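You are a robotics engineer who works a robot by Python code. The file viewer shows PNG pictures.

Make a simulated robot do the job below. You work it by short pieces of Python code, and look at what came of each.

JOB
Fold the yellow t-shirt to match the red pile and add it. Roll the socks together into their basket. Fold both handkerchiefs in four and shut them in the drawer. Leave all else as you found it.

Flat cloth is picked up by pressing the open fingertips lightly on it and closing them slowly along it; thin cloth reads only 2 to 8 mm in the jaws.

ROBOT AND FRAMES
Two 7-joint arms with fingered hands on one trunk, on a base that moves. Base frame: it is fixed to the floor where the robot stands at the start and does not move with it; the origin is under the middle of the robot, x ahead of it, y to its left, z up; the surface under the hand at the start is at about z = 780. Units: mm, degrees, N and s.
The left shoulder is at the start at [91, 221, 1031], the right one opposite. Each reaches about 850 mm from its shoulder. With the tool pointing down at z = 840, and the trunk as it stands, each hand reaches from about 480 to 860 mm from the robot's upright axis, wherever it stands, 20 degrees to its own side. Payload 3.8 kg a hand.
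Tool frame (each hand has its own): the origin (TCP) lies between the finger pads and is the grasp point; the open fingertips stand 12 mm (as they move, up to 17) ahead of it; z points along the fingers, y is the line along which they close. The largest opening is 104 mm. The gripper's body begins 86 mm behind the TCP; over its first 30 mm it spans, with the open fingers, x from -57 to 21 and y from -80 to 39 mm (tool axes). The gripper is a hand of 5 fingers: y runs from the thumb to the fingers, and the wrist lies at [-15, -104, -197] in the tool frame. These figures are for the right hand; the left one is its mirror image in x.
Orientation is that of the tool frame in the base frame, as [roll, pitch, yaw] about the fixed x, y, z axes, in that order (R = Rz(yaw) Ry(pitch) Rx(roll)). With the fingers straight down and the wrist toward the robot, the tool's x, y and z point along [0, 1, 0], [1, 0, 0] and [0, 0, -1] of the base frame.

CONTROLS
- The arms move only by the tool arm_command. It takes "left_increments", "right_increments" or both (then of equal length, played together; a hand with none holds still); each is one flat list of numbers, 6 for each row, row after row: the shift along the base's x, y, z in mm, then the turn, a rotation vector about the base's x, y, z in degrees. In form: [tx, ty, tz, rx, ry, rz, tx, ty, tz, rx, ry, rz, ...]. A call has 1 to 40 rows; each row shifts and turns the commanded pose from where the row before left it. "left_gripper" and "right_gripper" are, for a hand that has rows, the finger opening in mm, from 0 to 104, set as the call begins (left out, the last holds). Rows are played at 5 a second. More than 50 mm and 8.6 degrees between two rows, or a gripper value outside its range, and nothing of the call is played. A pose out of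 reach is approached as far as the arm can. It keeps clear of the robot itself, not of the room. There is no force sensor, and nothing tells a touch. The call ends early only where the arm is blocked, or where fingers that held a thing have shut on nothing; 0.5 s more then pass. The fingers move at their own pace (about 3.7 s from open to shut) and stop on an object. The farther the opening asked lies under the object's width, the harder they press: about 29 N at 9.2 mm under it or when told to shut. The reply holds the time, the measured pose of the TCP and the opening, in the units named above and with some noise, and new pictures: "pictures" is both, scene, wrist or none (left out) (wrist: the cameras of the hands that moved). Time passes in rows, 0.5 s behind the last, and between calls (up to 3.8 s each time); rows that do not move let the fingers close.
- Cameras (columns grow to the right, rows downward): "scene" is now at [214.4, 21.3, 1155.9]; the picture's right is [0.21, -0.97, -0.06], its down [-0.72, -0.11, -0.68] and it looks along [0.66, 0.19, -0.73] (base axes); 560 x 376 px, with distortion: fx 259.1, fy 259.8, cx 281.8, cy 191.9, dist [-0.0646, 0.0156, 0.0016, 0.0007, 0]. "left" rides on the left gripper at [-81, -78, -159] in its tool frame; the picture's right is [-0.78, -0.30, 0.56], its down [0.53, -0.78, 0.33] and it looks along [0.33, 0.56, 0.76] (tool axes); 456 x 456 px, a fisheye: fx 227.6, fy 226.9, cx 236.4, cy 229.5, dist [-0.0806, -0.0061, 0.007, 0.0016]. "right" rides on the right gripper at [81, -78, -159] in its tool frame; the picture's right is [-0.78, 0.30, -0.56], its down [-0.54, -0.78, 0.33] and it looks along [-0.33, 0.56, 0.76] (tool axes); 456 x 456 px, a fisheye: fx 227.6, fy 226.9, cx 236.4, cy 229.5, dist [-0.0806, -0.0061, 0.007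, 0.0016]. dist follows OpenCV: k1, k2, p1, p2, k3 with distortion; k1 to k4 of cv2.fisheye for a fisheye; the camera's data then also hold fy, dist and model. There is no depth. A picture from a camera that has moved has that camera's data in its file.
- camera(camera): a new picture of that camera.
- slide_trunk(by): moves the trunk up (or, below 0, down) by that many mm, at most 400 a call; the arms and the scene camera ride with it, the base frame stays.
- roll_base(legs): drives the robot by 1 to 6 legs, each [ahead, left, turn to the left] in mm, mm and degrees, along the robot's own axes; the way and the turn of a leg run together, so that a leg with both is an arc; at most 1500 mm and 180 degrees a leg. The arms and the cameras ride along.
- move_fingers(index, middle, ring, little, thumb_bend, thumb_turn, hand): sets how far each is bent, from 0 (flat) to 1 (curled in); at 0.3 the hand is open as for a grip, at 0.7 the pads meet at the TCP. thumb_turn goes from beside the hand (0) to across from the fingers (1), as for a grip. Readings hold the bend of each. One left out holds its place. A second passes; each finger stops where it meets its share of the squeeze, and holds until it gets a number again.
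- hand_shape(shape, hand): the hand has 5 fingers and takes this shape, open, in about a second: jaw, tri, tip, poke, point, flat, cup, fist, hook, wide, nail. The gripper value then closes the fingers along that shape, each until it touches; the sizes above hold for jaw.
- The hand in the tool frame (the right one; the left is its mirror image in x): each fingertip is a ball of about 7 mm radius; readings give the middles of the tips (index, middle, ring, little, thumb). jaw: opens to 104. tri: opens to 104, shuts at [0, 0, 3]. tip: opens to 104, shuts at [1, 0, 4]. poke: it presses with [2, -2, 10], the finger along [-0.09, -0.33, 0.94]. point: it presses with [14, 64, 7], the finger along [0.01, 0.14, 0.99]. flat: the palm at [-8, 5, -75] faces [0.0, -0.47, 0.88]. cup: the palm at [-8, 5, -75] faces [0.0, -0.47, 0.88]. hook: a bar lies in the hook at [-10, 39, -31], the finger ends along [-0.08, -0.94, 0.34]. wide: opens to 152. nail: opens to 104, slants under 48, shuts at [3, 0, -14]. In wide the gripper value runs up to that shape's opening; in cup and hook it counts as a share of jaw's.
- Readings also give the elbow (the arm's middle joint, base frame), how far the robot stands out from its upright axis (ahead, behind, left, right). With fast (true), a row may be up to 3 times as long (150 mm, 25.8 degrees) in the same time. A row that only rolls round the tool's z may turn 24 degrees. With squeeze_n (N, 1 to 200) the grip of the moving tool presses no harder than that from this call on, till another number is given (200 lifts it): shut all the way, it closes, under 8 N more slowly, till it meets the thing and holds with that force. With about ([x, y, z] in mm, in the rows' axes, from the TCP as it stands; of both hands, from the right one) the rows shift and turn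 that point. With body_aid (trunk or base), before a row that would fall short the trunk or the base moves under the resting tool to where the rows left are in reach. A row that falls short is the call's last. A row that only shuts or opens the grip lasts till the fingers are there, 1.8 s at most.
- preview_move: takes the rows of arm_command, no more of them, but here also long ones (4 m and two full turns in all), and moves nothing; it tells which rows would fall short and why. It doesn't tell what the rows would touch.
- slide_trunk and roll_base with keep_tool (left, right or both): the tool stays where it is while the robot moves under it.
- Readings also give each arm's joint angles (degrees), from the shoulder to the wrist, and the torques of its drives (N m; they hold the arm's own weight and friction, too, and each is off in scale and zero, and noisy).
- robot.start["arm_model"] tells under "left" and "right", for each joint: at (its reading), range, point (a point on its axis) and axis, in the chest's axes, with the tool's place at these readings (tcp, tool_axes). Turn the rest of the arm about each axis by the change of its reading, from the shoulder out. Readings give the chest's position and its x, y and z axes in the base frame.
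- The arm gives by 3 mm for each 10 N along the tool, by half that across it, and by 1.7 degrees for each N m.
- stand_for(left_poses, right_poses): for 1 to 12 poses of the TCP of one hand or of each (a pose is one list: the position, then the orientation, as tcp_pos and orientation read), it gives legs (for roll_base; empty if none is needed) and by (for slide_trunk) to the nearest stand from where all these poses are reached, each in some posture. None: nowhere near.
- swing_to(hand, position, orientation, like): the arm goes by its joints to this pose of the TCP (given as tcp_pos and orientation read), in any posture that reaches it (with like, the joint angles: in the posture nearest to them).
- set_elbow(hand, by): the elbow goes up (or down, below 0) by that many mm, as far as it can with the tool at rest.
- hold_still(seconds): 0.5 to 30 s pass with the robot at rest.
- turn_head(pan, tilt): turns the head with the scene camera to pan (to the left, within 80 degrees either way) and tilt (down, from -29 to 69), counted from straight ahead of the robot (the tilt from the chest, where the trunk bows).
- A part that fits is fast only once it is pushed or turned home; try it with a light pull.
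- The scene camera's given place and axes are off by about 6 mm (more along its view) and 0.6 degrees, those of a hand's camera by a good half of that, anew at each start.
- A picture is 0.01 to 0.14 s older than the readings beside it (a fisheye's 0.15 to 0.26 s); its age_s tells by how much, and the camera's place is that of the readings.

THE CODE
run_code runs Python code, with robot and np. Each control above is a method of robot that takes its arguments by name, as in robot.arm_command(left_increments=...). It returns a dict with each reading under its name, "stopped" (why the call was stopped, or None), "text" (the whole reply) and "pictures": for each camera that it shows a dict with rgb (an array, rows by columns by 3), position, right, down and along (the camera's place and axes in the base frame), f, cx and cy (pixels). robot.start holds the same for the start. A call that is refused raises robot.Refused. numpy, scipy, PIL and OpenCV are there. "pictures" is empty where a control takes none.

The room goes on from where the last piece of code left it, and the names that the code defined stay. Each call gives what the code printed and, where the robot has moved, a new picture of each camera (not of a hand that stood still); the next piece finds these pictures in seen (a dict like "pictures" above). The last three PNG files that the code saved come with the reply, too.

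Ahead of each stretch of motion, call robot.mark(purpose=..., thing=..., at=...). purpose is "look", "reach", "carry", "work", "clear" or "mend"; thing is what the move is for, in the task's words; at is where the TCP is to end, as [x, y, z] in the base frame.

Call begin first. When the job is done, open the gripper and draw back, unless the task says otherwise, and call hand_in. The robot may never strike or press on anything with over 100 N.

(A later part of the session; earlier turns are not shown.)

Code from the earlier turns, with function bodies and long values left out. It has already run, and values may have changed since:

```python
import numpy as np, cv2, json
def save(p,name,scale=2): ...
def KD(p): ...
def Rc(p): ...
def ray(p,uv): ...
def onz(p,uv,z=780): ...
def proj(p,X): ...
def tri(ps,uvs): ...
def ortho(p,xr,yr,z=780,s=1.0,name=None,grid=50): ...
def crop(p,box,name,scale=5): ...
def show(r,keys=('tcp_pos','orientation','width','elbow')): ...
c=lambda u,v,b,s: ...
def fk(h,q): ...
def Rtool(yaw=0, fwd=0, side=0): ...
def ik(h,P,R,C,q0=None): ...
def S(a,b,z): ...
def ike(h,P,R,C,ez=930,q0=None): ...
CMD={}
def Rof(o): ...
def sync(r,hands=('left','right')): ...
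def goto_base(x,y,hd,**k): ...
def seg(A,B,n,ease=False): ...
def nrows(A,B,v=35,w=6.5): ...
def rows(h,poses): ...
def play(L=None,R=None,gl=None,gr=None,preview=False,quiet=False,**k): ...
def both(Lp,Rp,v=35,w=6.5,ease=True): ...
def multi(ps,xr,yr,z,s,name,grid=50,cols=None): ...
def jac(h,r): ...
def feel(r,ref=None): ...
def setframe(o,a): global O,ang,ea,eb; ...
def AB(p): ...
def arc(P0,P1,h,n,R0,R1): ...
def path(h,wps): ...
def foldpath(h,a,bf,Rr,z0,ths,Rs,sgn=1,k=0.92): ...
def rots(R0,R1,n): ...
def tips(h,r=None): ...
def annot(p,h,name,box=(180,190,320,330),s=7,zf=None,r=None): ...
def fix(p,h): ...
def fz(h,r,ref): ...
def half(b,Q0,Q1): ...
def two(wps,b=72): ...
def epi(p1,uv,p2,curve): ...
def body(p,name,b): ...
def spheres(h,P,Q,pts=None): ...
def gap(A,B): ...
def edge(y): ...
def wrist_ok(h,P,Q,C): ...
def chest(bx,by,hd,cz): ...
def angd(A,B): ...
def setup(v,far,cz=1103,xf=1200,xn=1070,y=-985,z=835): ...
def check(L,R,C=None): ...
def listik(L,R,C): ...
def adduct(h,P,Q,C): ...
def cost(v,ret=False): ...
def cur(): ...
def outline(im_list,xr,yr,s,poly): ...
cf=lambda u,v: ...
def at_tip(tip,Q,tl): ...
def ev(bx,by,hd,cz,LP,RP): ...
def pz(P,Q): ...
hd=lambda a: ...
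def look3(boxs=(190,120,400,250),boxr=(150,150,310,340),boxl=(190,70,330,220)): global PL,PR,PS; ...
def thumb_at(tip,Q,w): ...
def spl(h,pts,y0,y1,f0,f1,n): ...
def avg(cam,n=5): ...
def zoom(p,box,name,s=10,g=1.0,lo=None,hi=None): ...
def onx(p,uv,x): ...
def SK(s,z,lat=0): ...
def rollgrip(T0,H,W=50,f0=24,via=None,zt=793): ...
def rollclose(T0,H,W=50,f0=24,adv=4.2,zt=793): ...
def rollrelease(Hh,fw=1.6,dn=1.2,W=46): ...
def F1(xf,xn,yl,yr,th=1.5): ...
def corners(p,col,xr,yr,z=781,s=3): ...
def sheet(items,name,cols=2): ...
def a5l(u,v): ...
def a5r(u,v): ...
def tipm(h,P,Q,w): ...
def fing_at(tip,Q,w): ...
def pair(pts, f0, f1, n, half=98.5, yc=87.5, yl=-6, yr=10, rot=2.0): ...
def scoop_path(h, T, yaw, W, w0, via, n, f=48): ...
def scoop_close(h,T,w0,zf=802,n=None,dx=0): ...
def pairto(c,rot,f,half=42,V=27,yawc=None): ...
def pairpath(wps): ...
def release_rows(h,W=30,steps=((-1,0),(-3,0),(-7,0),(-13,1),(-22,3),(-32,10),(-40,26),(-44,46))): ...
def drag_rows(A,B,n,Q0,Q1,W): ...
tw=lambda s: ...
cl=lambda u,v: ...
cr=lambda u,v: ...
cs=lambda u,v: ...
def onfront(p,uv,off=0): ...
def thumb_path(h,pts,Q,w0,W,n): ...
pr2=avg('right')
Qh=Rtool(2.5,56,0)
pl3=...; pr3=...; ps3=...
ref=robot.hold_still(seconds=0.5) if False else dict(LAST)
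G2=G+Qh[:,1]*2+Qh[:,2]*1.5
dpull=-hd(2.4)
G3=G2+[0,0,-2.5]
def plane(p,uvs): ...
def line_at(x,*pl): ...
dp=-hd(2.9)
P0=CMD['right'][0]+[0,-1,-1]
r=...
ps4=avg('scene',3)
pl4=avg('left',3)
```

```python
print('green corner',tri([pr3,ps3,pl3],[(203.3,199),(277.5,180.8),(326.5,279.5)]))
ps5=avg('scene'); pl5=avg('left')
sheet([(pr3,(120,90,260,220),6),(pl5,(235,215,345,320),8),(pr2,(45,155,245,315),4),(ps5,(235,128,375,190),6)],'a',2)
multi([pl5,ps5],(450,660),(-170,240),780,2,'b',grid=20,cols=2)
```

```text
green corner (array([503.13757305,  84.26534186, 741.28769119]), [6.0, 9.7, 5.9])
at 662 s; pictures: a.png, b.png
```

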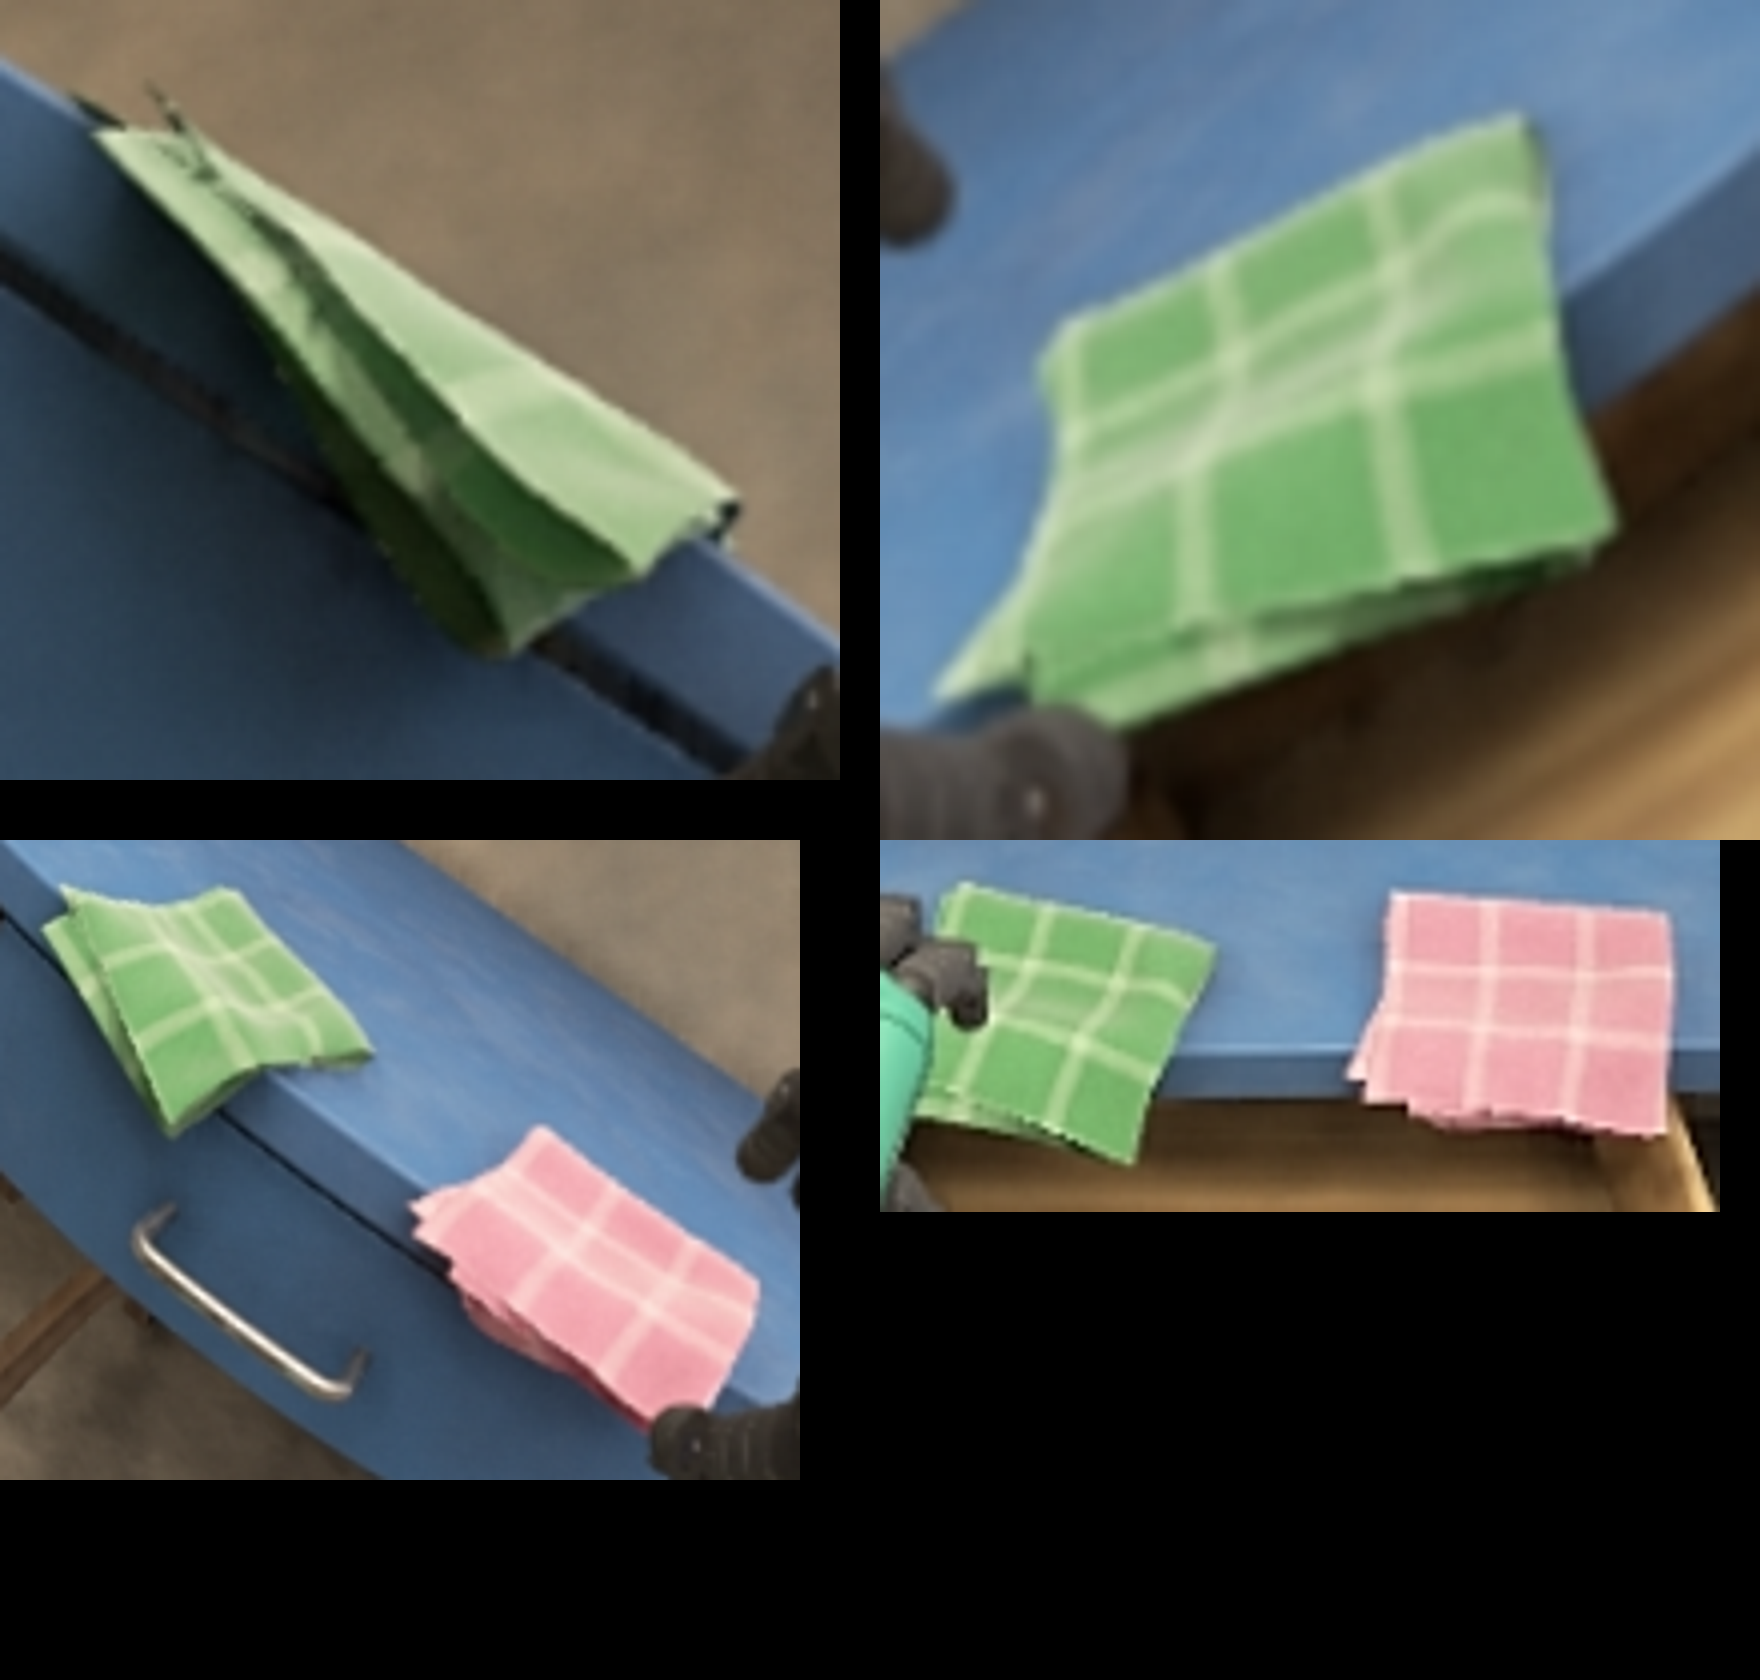

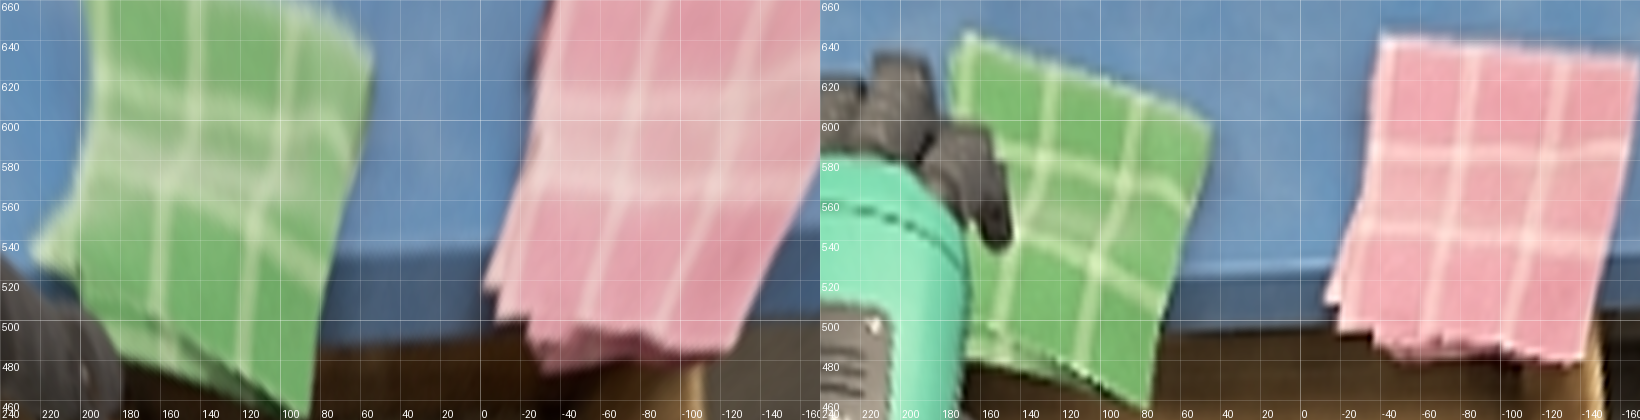

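```python
from scipy.interpolate import PchipInterpolator
Pr,Qr=CMD['right']; Pr=Pr+[1,-1,-2]
TL=np.array([edge(127)-13,127,736.]); TR=np.array([edge(-75)-13,-75,736.]); W=90
QLs=Rtool(-9,48,0); QRs=Rtool(5,48,0)
R1=[(Pr,Qr),(Pr,Qr)]+[(Pr-Qr[:,2]*d,Rtool(2.5,f,0)) for d,f in((4,49),(13,48),(25,46))]+[(Pr+[-25,-3,36],Rtool(3,44,0))]
def curve(P0,pts,n,ease=0.3):
    P=np.array([P0]+[np.array(p,float) for p in pts]); d=np.r_[0,np.cumsum(np.linalg.norm(np.diff(P,axis=0),axis=1))]; c=PchipInterpolator(d/d[-1],P)
    return [c((1-ease)*t+ease*(1-(1-t)**2)) for t in np.arange(1,n+1)/n]
preR=thumb_at(TR+[-52,-3,2],QRs,W); preL=thumb_at(TL+[-52,7,2],QLs,W)
n=12
pp=curve(R1[-1][0],[(234,10,785),(285,-25,832),(370,-62,828),(440,-75,795),preR],n)
R2=[(p,Rtool(3+2*(i+1)/n,44+4*(i+1)/n,0)) for i,p in enumerate(pp)]
R=R1+R2
L=[CMD['left']]*8+[(p,q) for p,(_,q) in zip(curve(CMD['left'][0],[(420,140,822),(455,137,788),preL],10,0.2),seg(CMD['left'],(preL,QLs),10))]
check(L,R); r=play(L,R,preview=True)
for i,(p,q) in enumerate(R):
    w=min(W,5.6*(i+1)); print(i,p.round(),'th',(p+q@[0,-w/2-7.5,3]).round()[[0,2]],'fi',(p+q@[0,w/2+7.5,4]).round()[[0,2]],'body',(p+q@[0,-80,-86]).round()[[0,2]],'wr',(p+q@[0,-104,-197]).round()[[0,2]])
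```

```text
gaps [139, 139, 137, 131, 123, 105, 74, 58, 45, 53, 41, 33, 30, 29, 27, 25, 23, 22] min elbow z [889 866] ik err 0
every row is in reach
left fingertips at the last pose, as now bent (base frame): [[515.0, 119.0, 802.0], [518.0, 136.0, 803.0], [519.0, 152.0, 805.0], [513.0, 169.0, 816.0], [467.0, 133.0, 751.0]]
right fingertips at the last pose, as now bent (base frame): [[503.0, -68.0, 779.0], [504.0, -84.0, 780.0], [503.0, -103.0, 781.0], [501.0, -119.0, 793.0], [499.0, -76.0, 776.0]]
0 [259.  28. 681.] th [255. 672.] fi [269. 687.] body [142. 678.] wr [ 42. 732.]
1 [259.  28. 681.] th [253. 670.] fi [271. 689.] body [142. 678.] wr [ 42. 732.]
2 [256.  28. 684.] th [248. 670.] fi [270. 693.] body [139. 680.] wr [ 39. 735.]
3 [249.  27. 690.] th [239. 674.] fi [265. 701.] body [132. 688.] wr [ 34. 745.]
4 [240.  27. 698.] th [227. 680.] fi [258. 711.] body [123. 700.] wr [ 27. 760.]
5 [234.  25. 717.] th [219. 698.] fi [254. 731.] body [117. 724.] wr [ 23. 787.]
6 [234.  18. 760.] th [217. 739.] fi [256. 776.] body [117. 766.] wr [ 22. 829.]
7 [235.   7. 793.] th [216. 770.] fi [260. 811.] body [118. 798.] wr [ 23. 860.]
8 [259. -10. 821.] th [238. 796.] fi [285. 842.] body [142. 826.] wr [ 47. 887.]
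9 [289. -27. 832.] th [266. 805.] fi [317. 854.] body [172. 836.] wr [ 76. 897.]
10 [319. -43. 831.] th [295. 802.] fi [349. 856.] body [202. 834.] wr [106. 895.]
11 [350. -56. 830.] th [324. 798.] fi [382. 856.] body [233. 832.] wr [137. 892.]
12 [379. -64. 826.] th [351. 792.] fi [412. 855.] body [262. 828.] wr [165. 887.]
13 [405. -71. 814.] th [375. 778.] fi [440. 845.] body [288. 815.] wr [191. 873.]
14 [429. -75. 799.] th [398. 761.] fi [466. 833.] body [312. 800.] wr [215. 858.]
15 [454. -75. 791.] th [421. 750.] fi [492. 826.] body [337. 790.] wr [239. 848.]
16 [477. -75. 784.] th [444. 743.] fi [515. 820.] body [360. 783.] wr [262. 840.]
17 [500. -75. 779.] th [467. 738.] fi [538. 815.] body [383. 777.] wr [285. 834.]
at 662 s; pictures: scene
```

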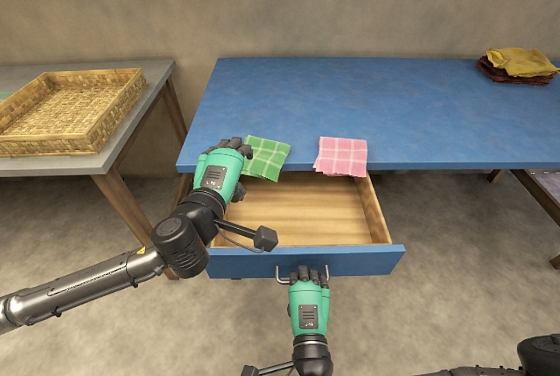

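```python
robot.mark(purpose='reach',thing='handkerchiefs',at=thumb_at(TR,QRs,W).round().tolist())
r=play(L,R,gl=W,gr=W,squeeze_n=20)
pl6=avg('left'); pr6=avg('right'); ps6=avg('scene',3)
sheet([(pl6,(140,150,400,400),3),(pr6,(60,150,320,400),3),(ps6,(160,110,420,310),3)],'a',2)
```

```text
t 665.7 stopped: None
  left [490.4, 129.0, 779.0] [132.1, -0.1, 81.0] 87.9 [51.1, 411.1, 886.0]
  right [499.6, -75.1, 779.0] [132.3, 0.1, 95.1] 91.1 [101.7, -355.1, 957.2]
  base [-157.3, 43.7, 1.7] chest [-129.4, 45.2, 1102.9] [-179.0, 278.0]
at 666 s; pictures: scene, right, left, a.png
```

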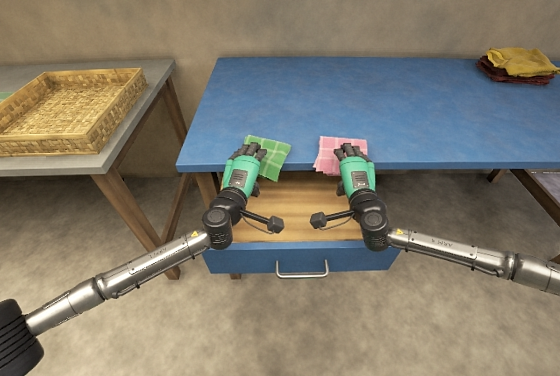

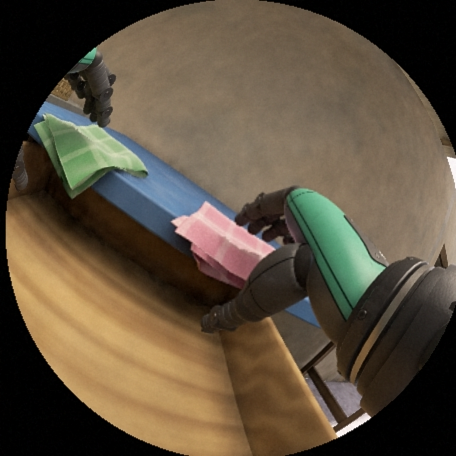

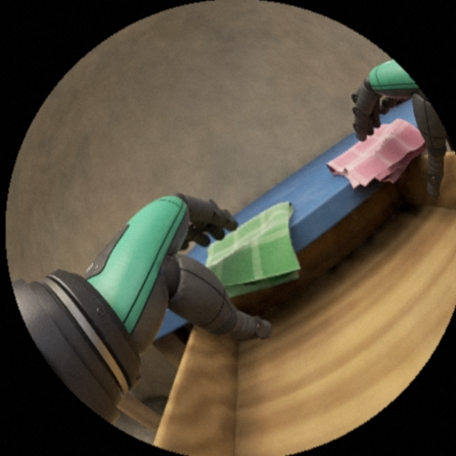

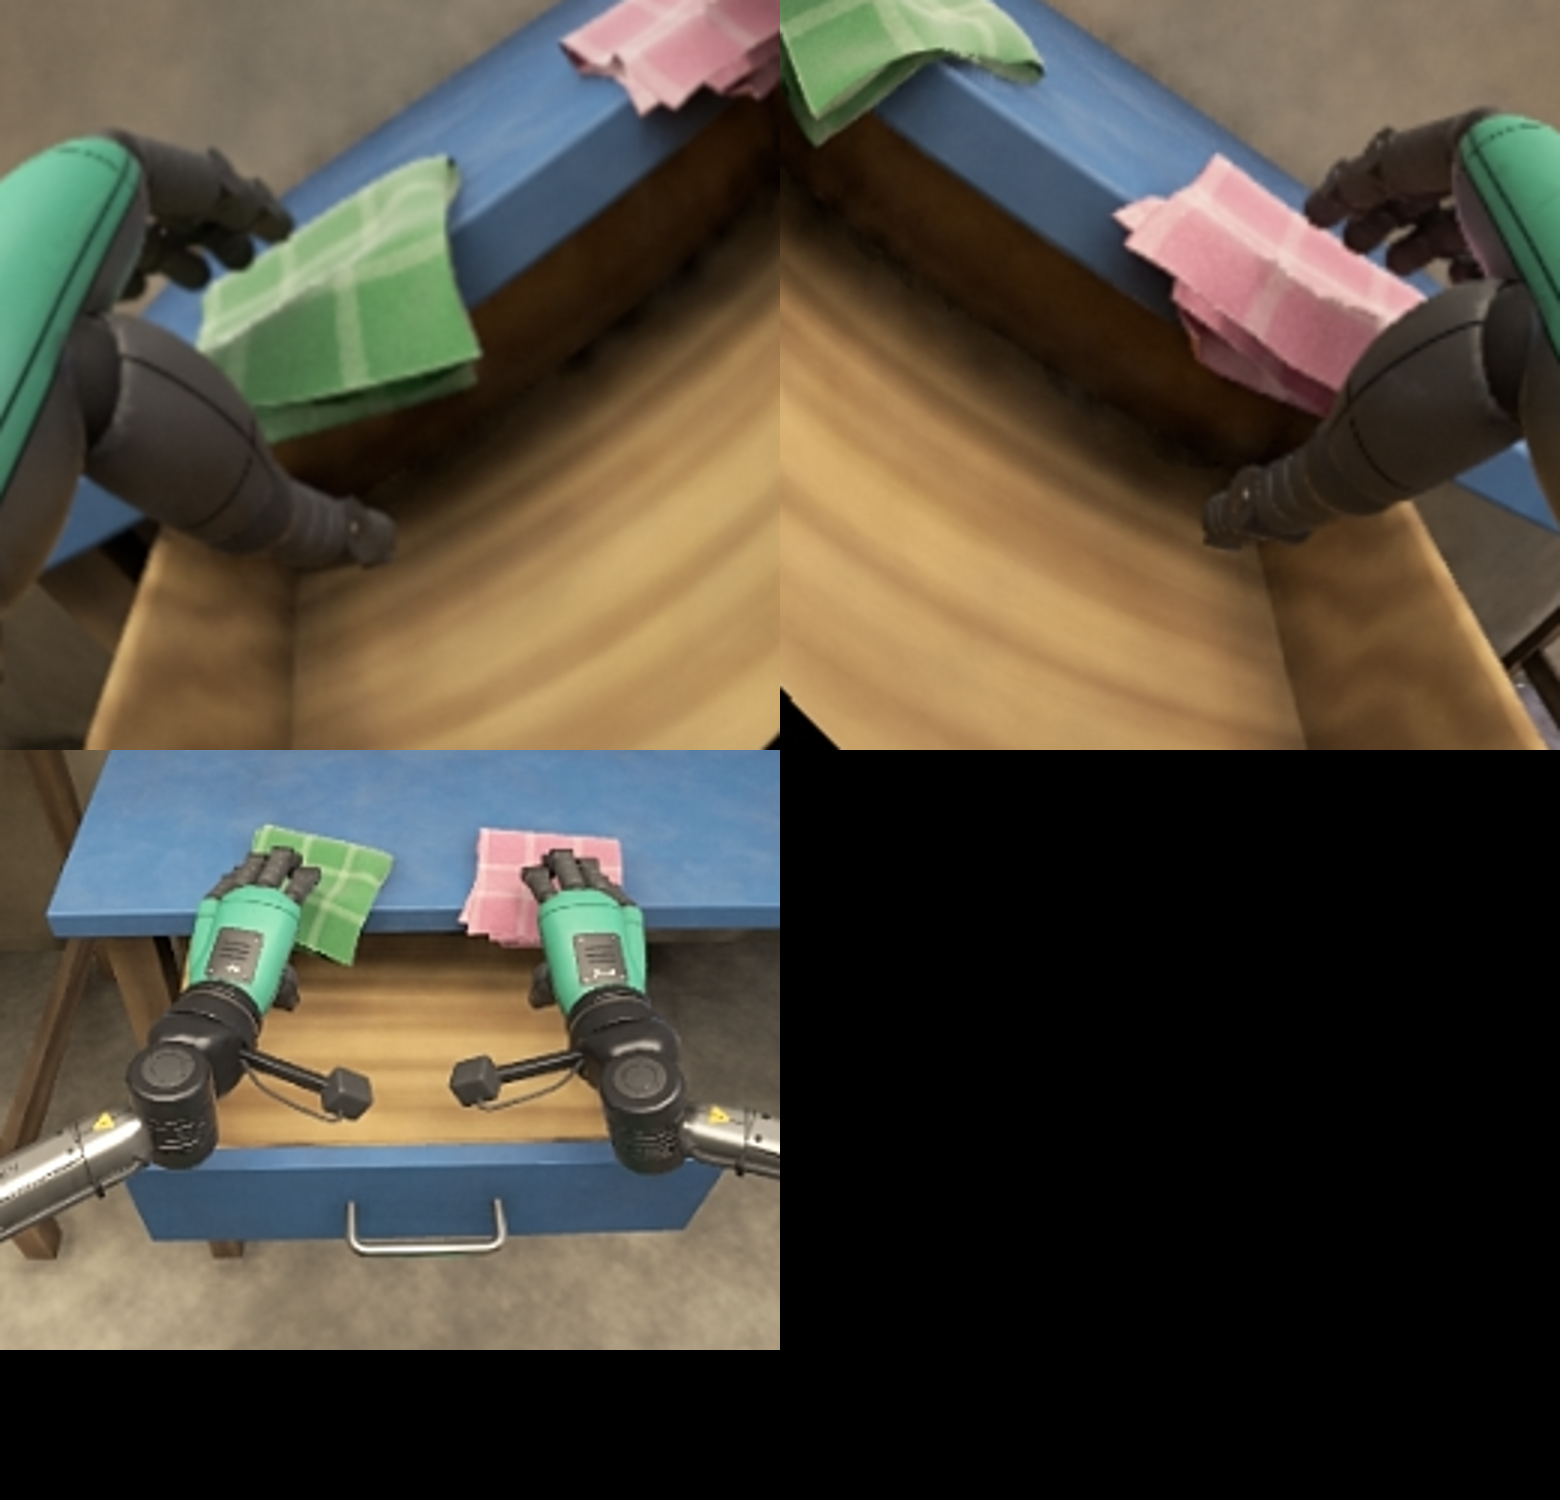

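```python
QLs=Rtool(-9,50,0); QRs=Rtool(5,50,0); TL[2]=TR[2]=732
L=[(thumb_at(TL+[-d,d*0.14,z],QLs,88),QLs) for d,z in((38,1),(22,0),(9,0),(0,0))]
R=[(thumb_at(TR+[-d,-d*0.06,z],QRs,91),QRs) for d,z in((38,1),(22,0),(9,0),(0,0))]
r=play(L,R,quiet=True); feel(r)
pl6=avg('left'); pr6=avg('right')
sheet([(pl6,(150,170,350,370),4),(pr6,(120,160,320,360),4),(pl6,(320,70,456,230),5),(pr6,(0,60,140,220),5)],'a',2)
```

```text
left cmd [541.  122.2 773.4] err [-0.7  0.1  0. ] w 87.9 tipz [  4.3   3.8   0.  -16.    1.5] tau [10.27, -0.18, 5.94, 3.99, -0.54, -0.14, 0.11] 
right cmd [550.8 -72.2 774.5] err [-0.4 -0.2  0.3] w 91.1 tipz [  4.3   4.1   0.8 -16.3   3.2] tau [13.25, 3.04, 6.36, 3.28, -0.81, -0.63, -0.07]
at 667 s; pictures: scene, right, left, a.png
```

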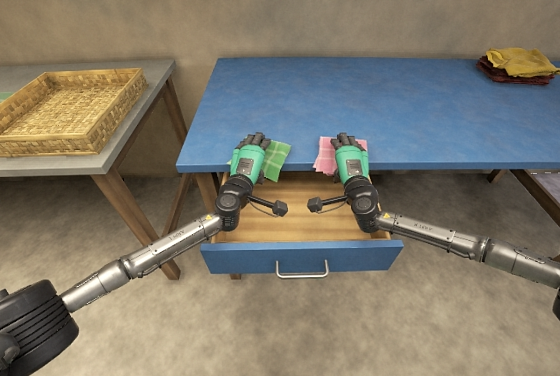

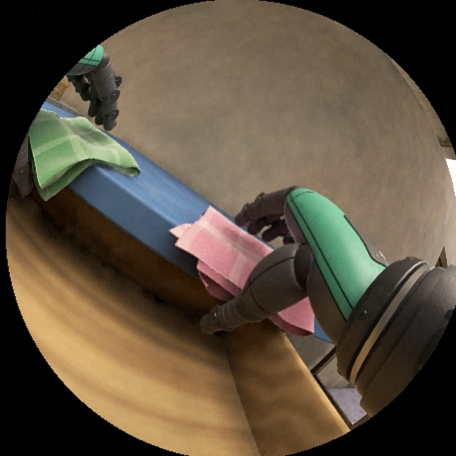

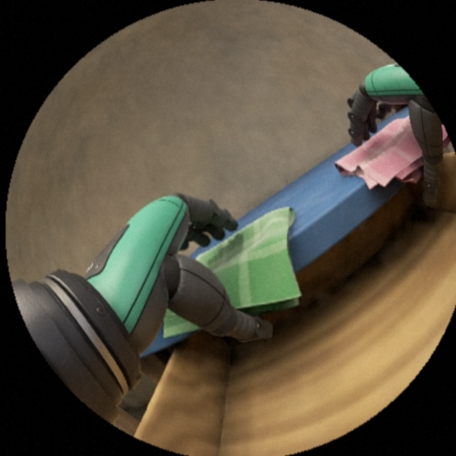

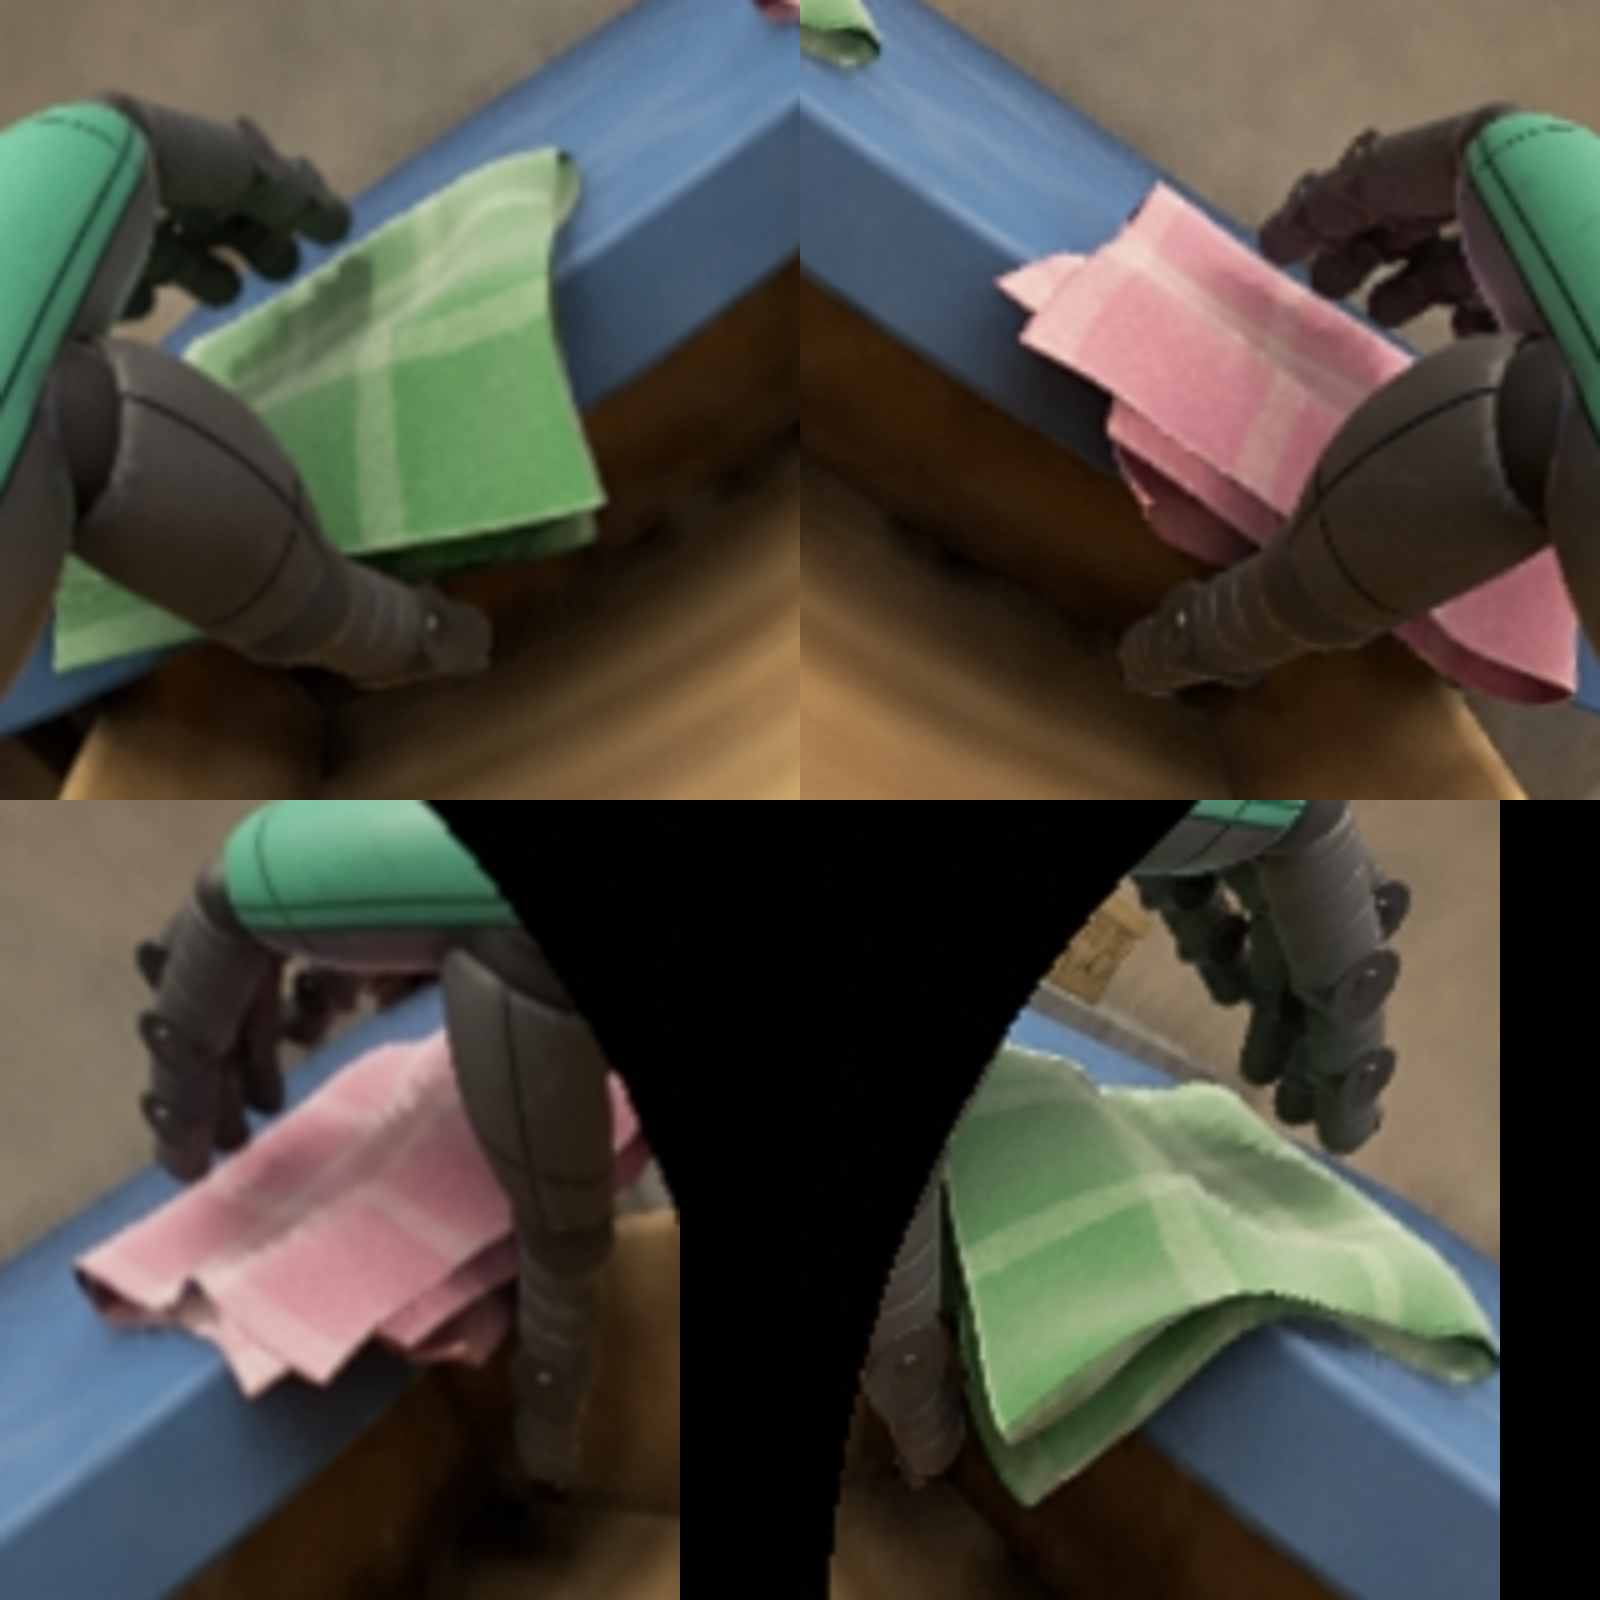

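```python
print('green lower corner',tri([pr6,pl6],[(46,200.6),(299.3,305)]),'upper corner',tri([pr6,pl6],[(41.6,188.6),(301.5,295.5)]))
print('pink corner top',tri([pr6,pl6],[(175.2,246),(384,187)]),'second',tri([pr6,pl6],[(197,267.5),(402,180)]),'low',tri([pr6,pl6],[(206.5,285),(416,182)]))
for h in('left','right'): print(h,np.round(tips(h)))
print('green lower edge rays', [(x,onfront(pl6,(250,315),x)) for x in(-15,-25,-35)])
print('pink lower edge rays', [(x,onfront(pr6,(226,301),x)) for x in(-15,-25,-35)])
print('table edge', onz(pl6,(320,220),780), onfront(pl6,(320,220)), onfront(pl6,(320,254)), onfront(pr6,(130,198)), onfront(pr6,(130,231)))
```

```text
green lower corner (array([514.84018874,  92.20017684, 734.52074117]), [3.7, 3.7]) upper corner (array([490.34813283,  84.01650553, 752.56794629]), [3.1, 3.1])
pink corner top (array([519.5162094 , -19.03509712, 769.36764868]), [2.9, 2.9]) second (array([516.91209668, -39.57027167, 764.93585502]), [3.5, 3.5]) low (array([511.65968935, -50.99935791, 757.87980509]), [4.8, 4.8])
left [[576. 111. 810.]
 [578. 128. 810.]
 [577. 143. 813.]
 [568. 161. 824.]
 [507. 127. 732.]]
right [[ 587.  -63.  812.]
 [ 589.  -80.  813.]
 [ 587.  -97.  815.]
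 [ 574. -114.  824.]
 [ 519.  -76.  732.]]
green lower edge rays [(-15, array([508.6, 126.9, 747.9])), (-25, array([498.8, 123.1, 752.4])), (-35, array([488.9, 119.4, 756.8]))]
pink lower edge rays [(-15, array([517.1, -72.2, 757.3])), (-25, array([506.9, -67.6, 761.5])), (-35, array([496.7, -62.9, 765.6]))]
table edge [[507.31765026  46.28640467 780.        ]] [527.2  43.2 775.2] [526.6  57.5 752.6] [527.8  27.1 779.8] [528.4  14.4 759.4]
at 667 s; pictures: none, as the robot has not moved
```

```python
QLs=Rtool(-9,52,0); QRs=Rtool(5,52,0)
eL,eR=edge(127),edge(-75)
L=[(thumb_at([eL+d,127,z],QLs,88),QLs) for d,z in((-7,731),(-1,733))]
R=[(thumb_at([eR+d,-75,z],QRs,91),QRs) for d,z in((-9,733),(-5,736))]
r=play(L,R,quiet=True); feel(r)
pl6=avg('left'); pr6=avg('right')
sheet([(pl6,(170,220,330,370),5),(pr6,(150,210,310,360),5),(pl6,(336,90,456,230),5),(pr6,(0,80,120,220),5)],'a',2)
```

```text
left cmd [551.6 122.4 775.4] err [-0.9 -0.4  0.2] w 87.9 tipz [  4.3   3.8   0.  -16.    1.5] tau [10.56, 0.25, 5.83, 4.46, -0.46, -0.27, -0.02] 
right cmd [557.3 -72.4 779.6] err [-0.7  0.5  0.4] w 91.1 tipz [  4.3   4.1   0.8 -16.3   3.2] tau [13.15, 2.88, 6.1, 3.55, -0.92, -0.61, -0.02]
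at 668 s; pictures: scene, right, left, a.png
```

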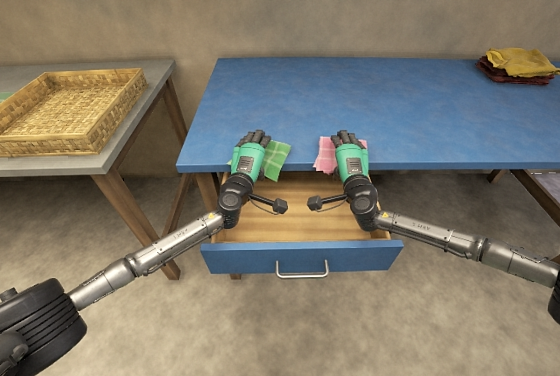

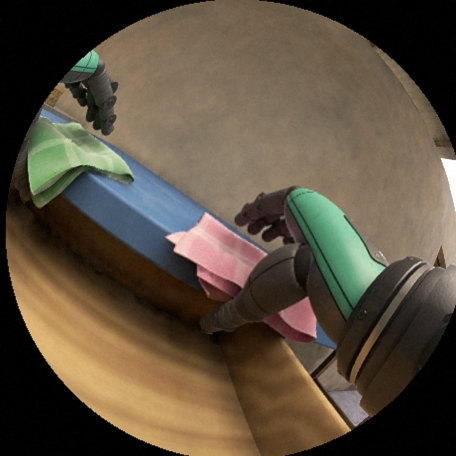

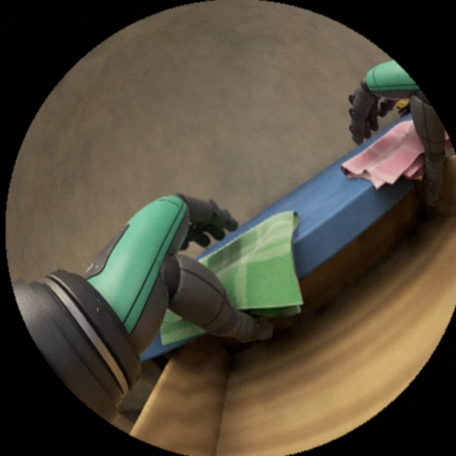

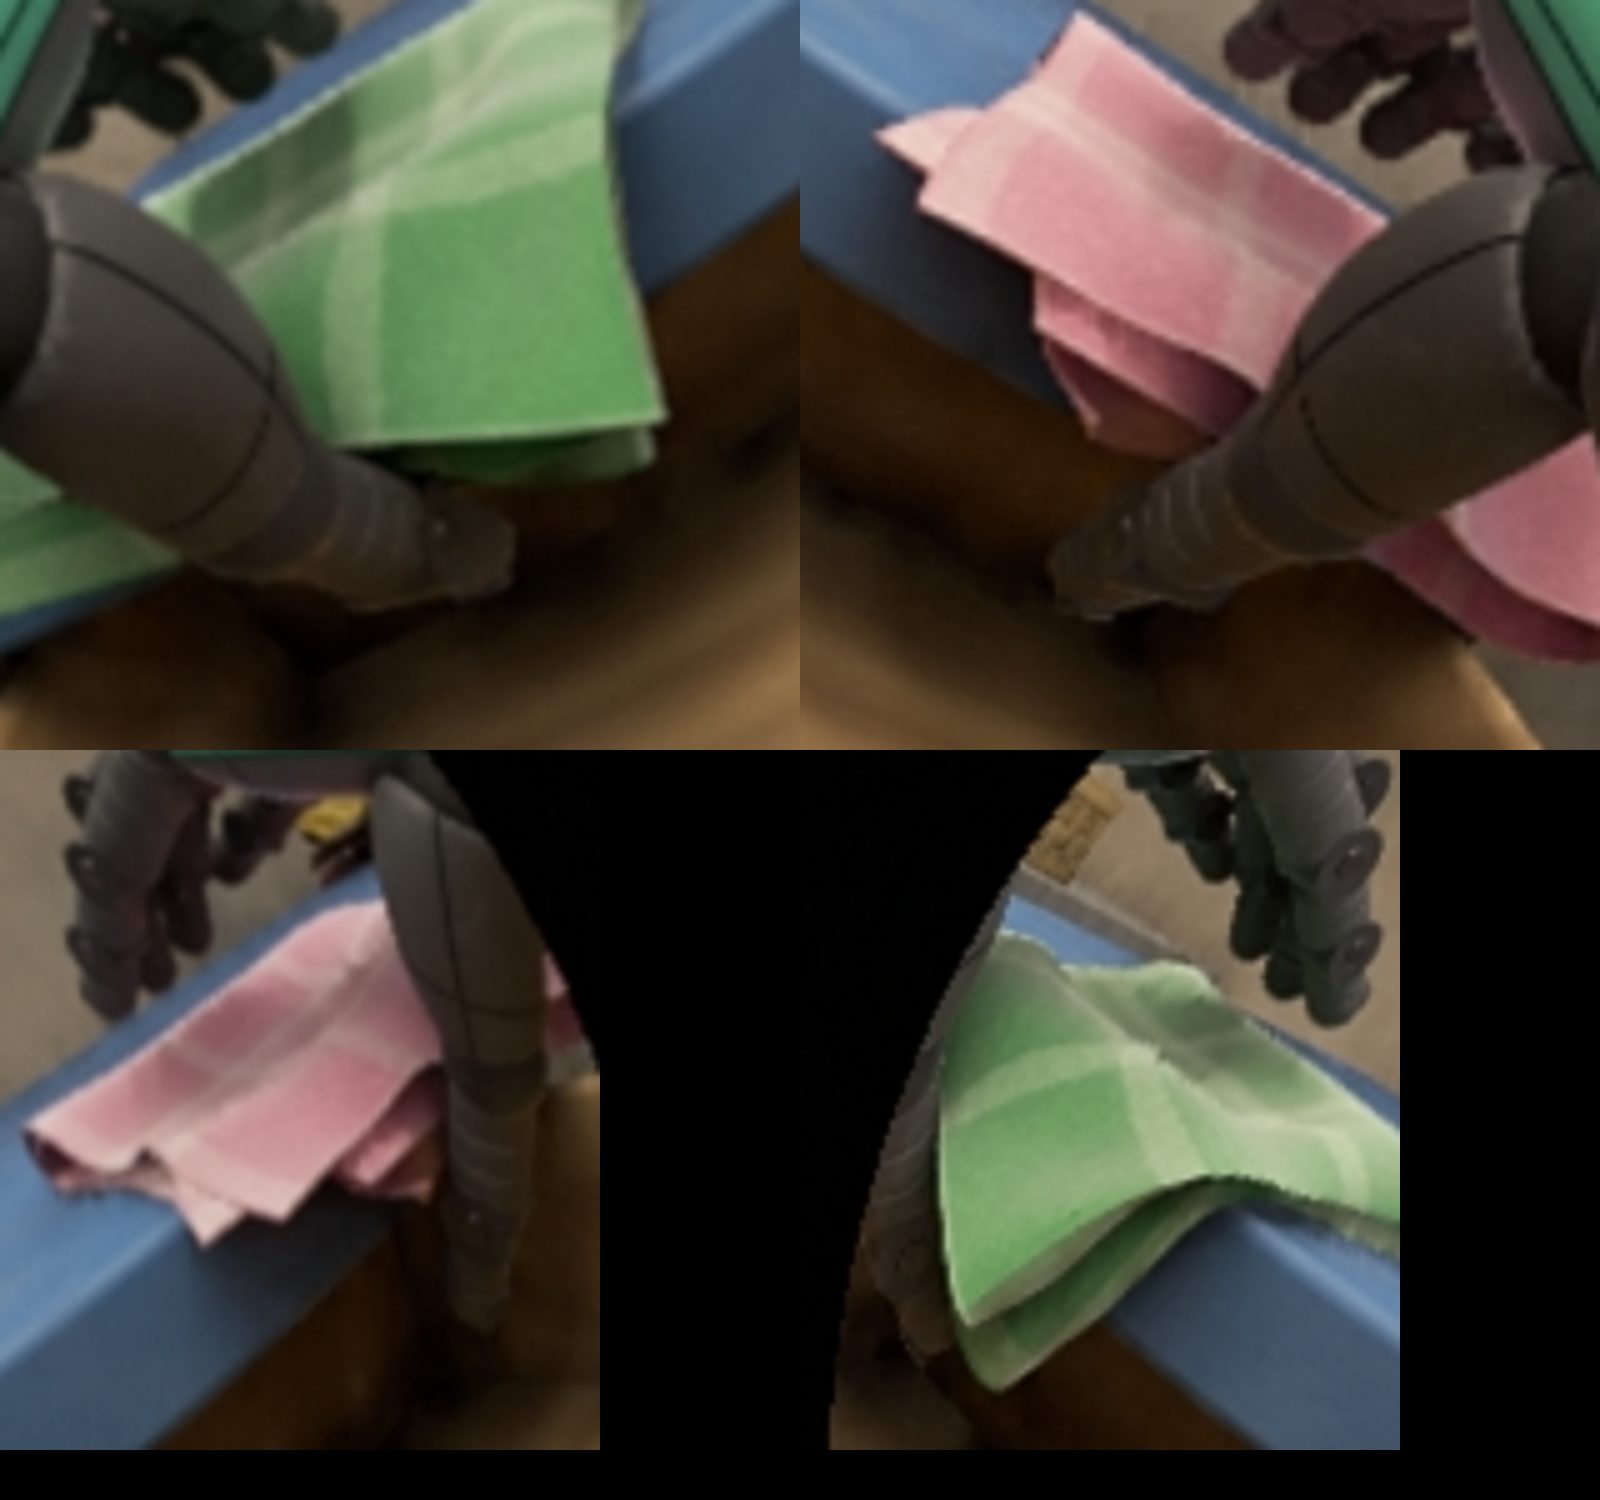

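```python
sch=[(-3,735),(-6,739),(-8,743),(-9.5,747),(-11,751),(-12,755.5),(-13,760),(-14,764)]
L=[];R=[]
for i,(dx,z) in enumerate(sch):
    f=52+5*(i+1)/8; ql=Rtool(-9,f,0); qr=Rtool(5,f,0)
    L.append((thumb_at([eL+dx,127,z],ql,max(43,88-5.6*(i+1))),ql)); R.append((thumb_at([eR+min(dx,-6),-75,max(z,738)],qr,max(44,91-5.9*(i+1))),qr))
r=play(L,R,preview=True)
if 'every row' in r['text']:
    r=play(L,R,gl=43,gr=44,quiet=True); feel(r)
    pl6=avg('left'); pr6=avg('right')
    sheet([(pl6,(170,200,330,350),5),(pr6,(150,190,310,340),5),(pl6,(336,90,456,230),5),(pr6,(0,80,120,220),5)],'a',2)
```

```text
every row is in reach
left fingertips at the last pose, as now bent (base frame): [[552.0, 114.0, 832.0], [555.0, 131.0, 832.0], [554.0, 147.0, 834.0], [544.0, 165.0, 843.0], [495.0, 129.0, 745.0]]
right fingertips at the last pose, as now bent (base frame): [[562.0, -65.0, 832.0], [564.0, -82.0, 833.0], [562.0, -98.0, 835.0], [549.0, -115.0, 842.0], [505.0, -76.0, 744.0]]
left cmd [522.8 124.9 790. ] err [-0.7  0.2  0.2] w 43.2 tipz [  3.3   3.6  -0.2 -11.4   3.4] tau [10.16, 0.35, 5.81, 4.02, -0.43, -0.26, 0.11] 
right cmd [531.7 -73.8 790.4] err [-1.   0.1 -0.2] w 42.9 tipz [  4.3   3.7   0.9 -12.7   3.2] tau [12.63, 2.29, 6.12, 3.07, -0.87, -0.52, -0.05]
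at 670 s; pictures: scene, right, left, a.png
```

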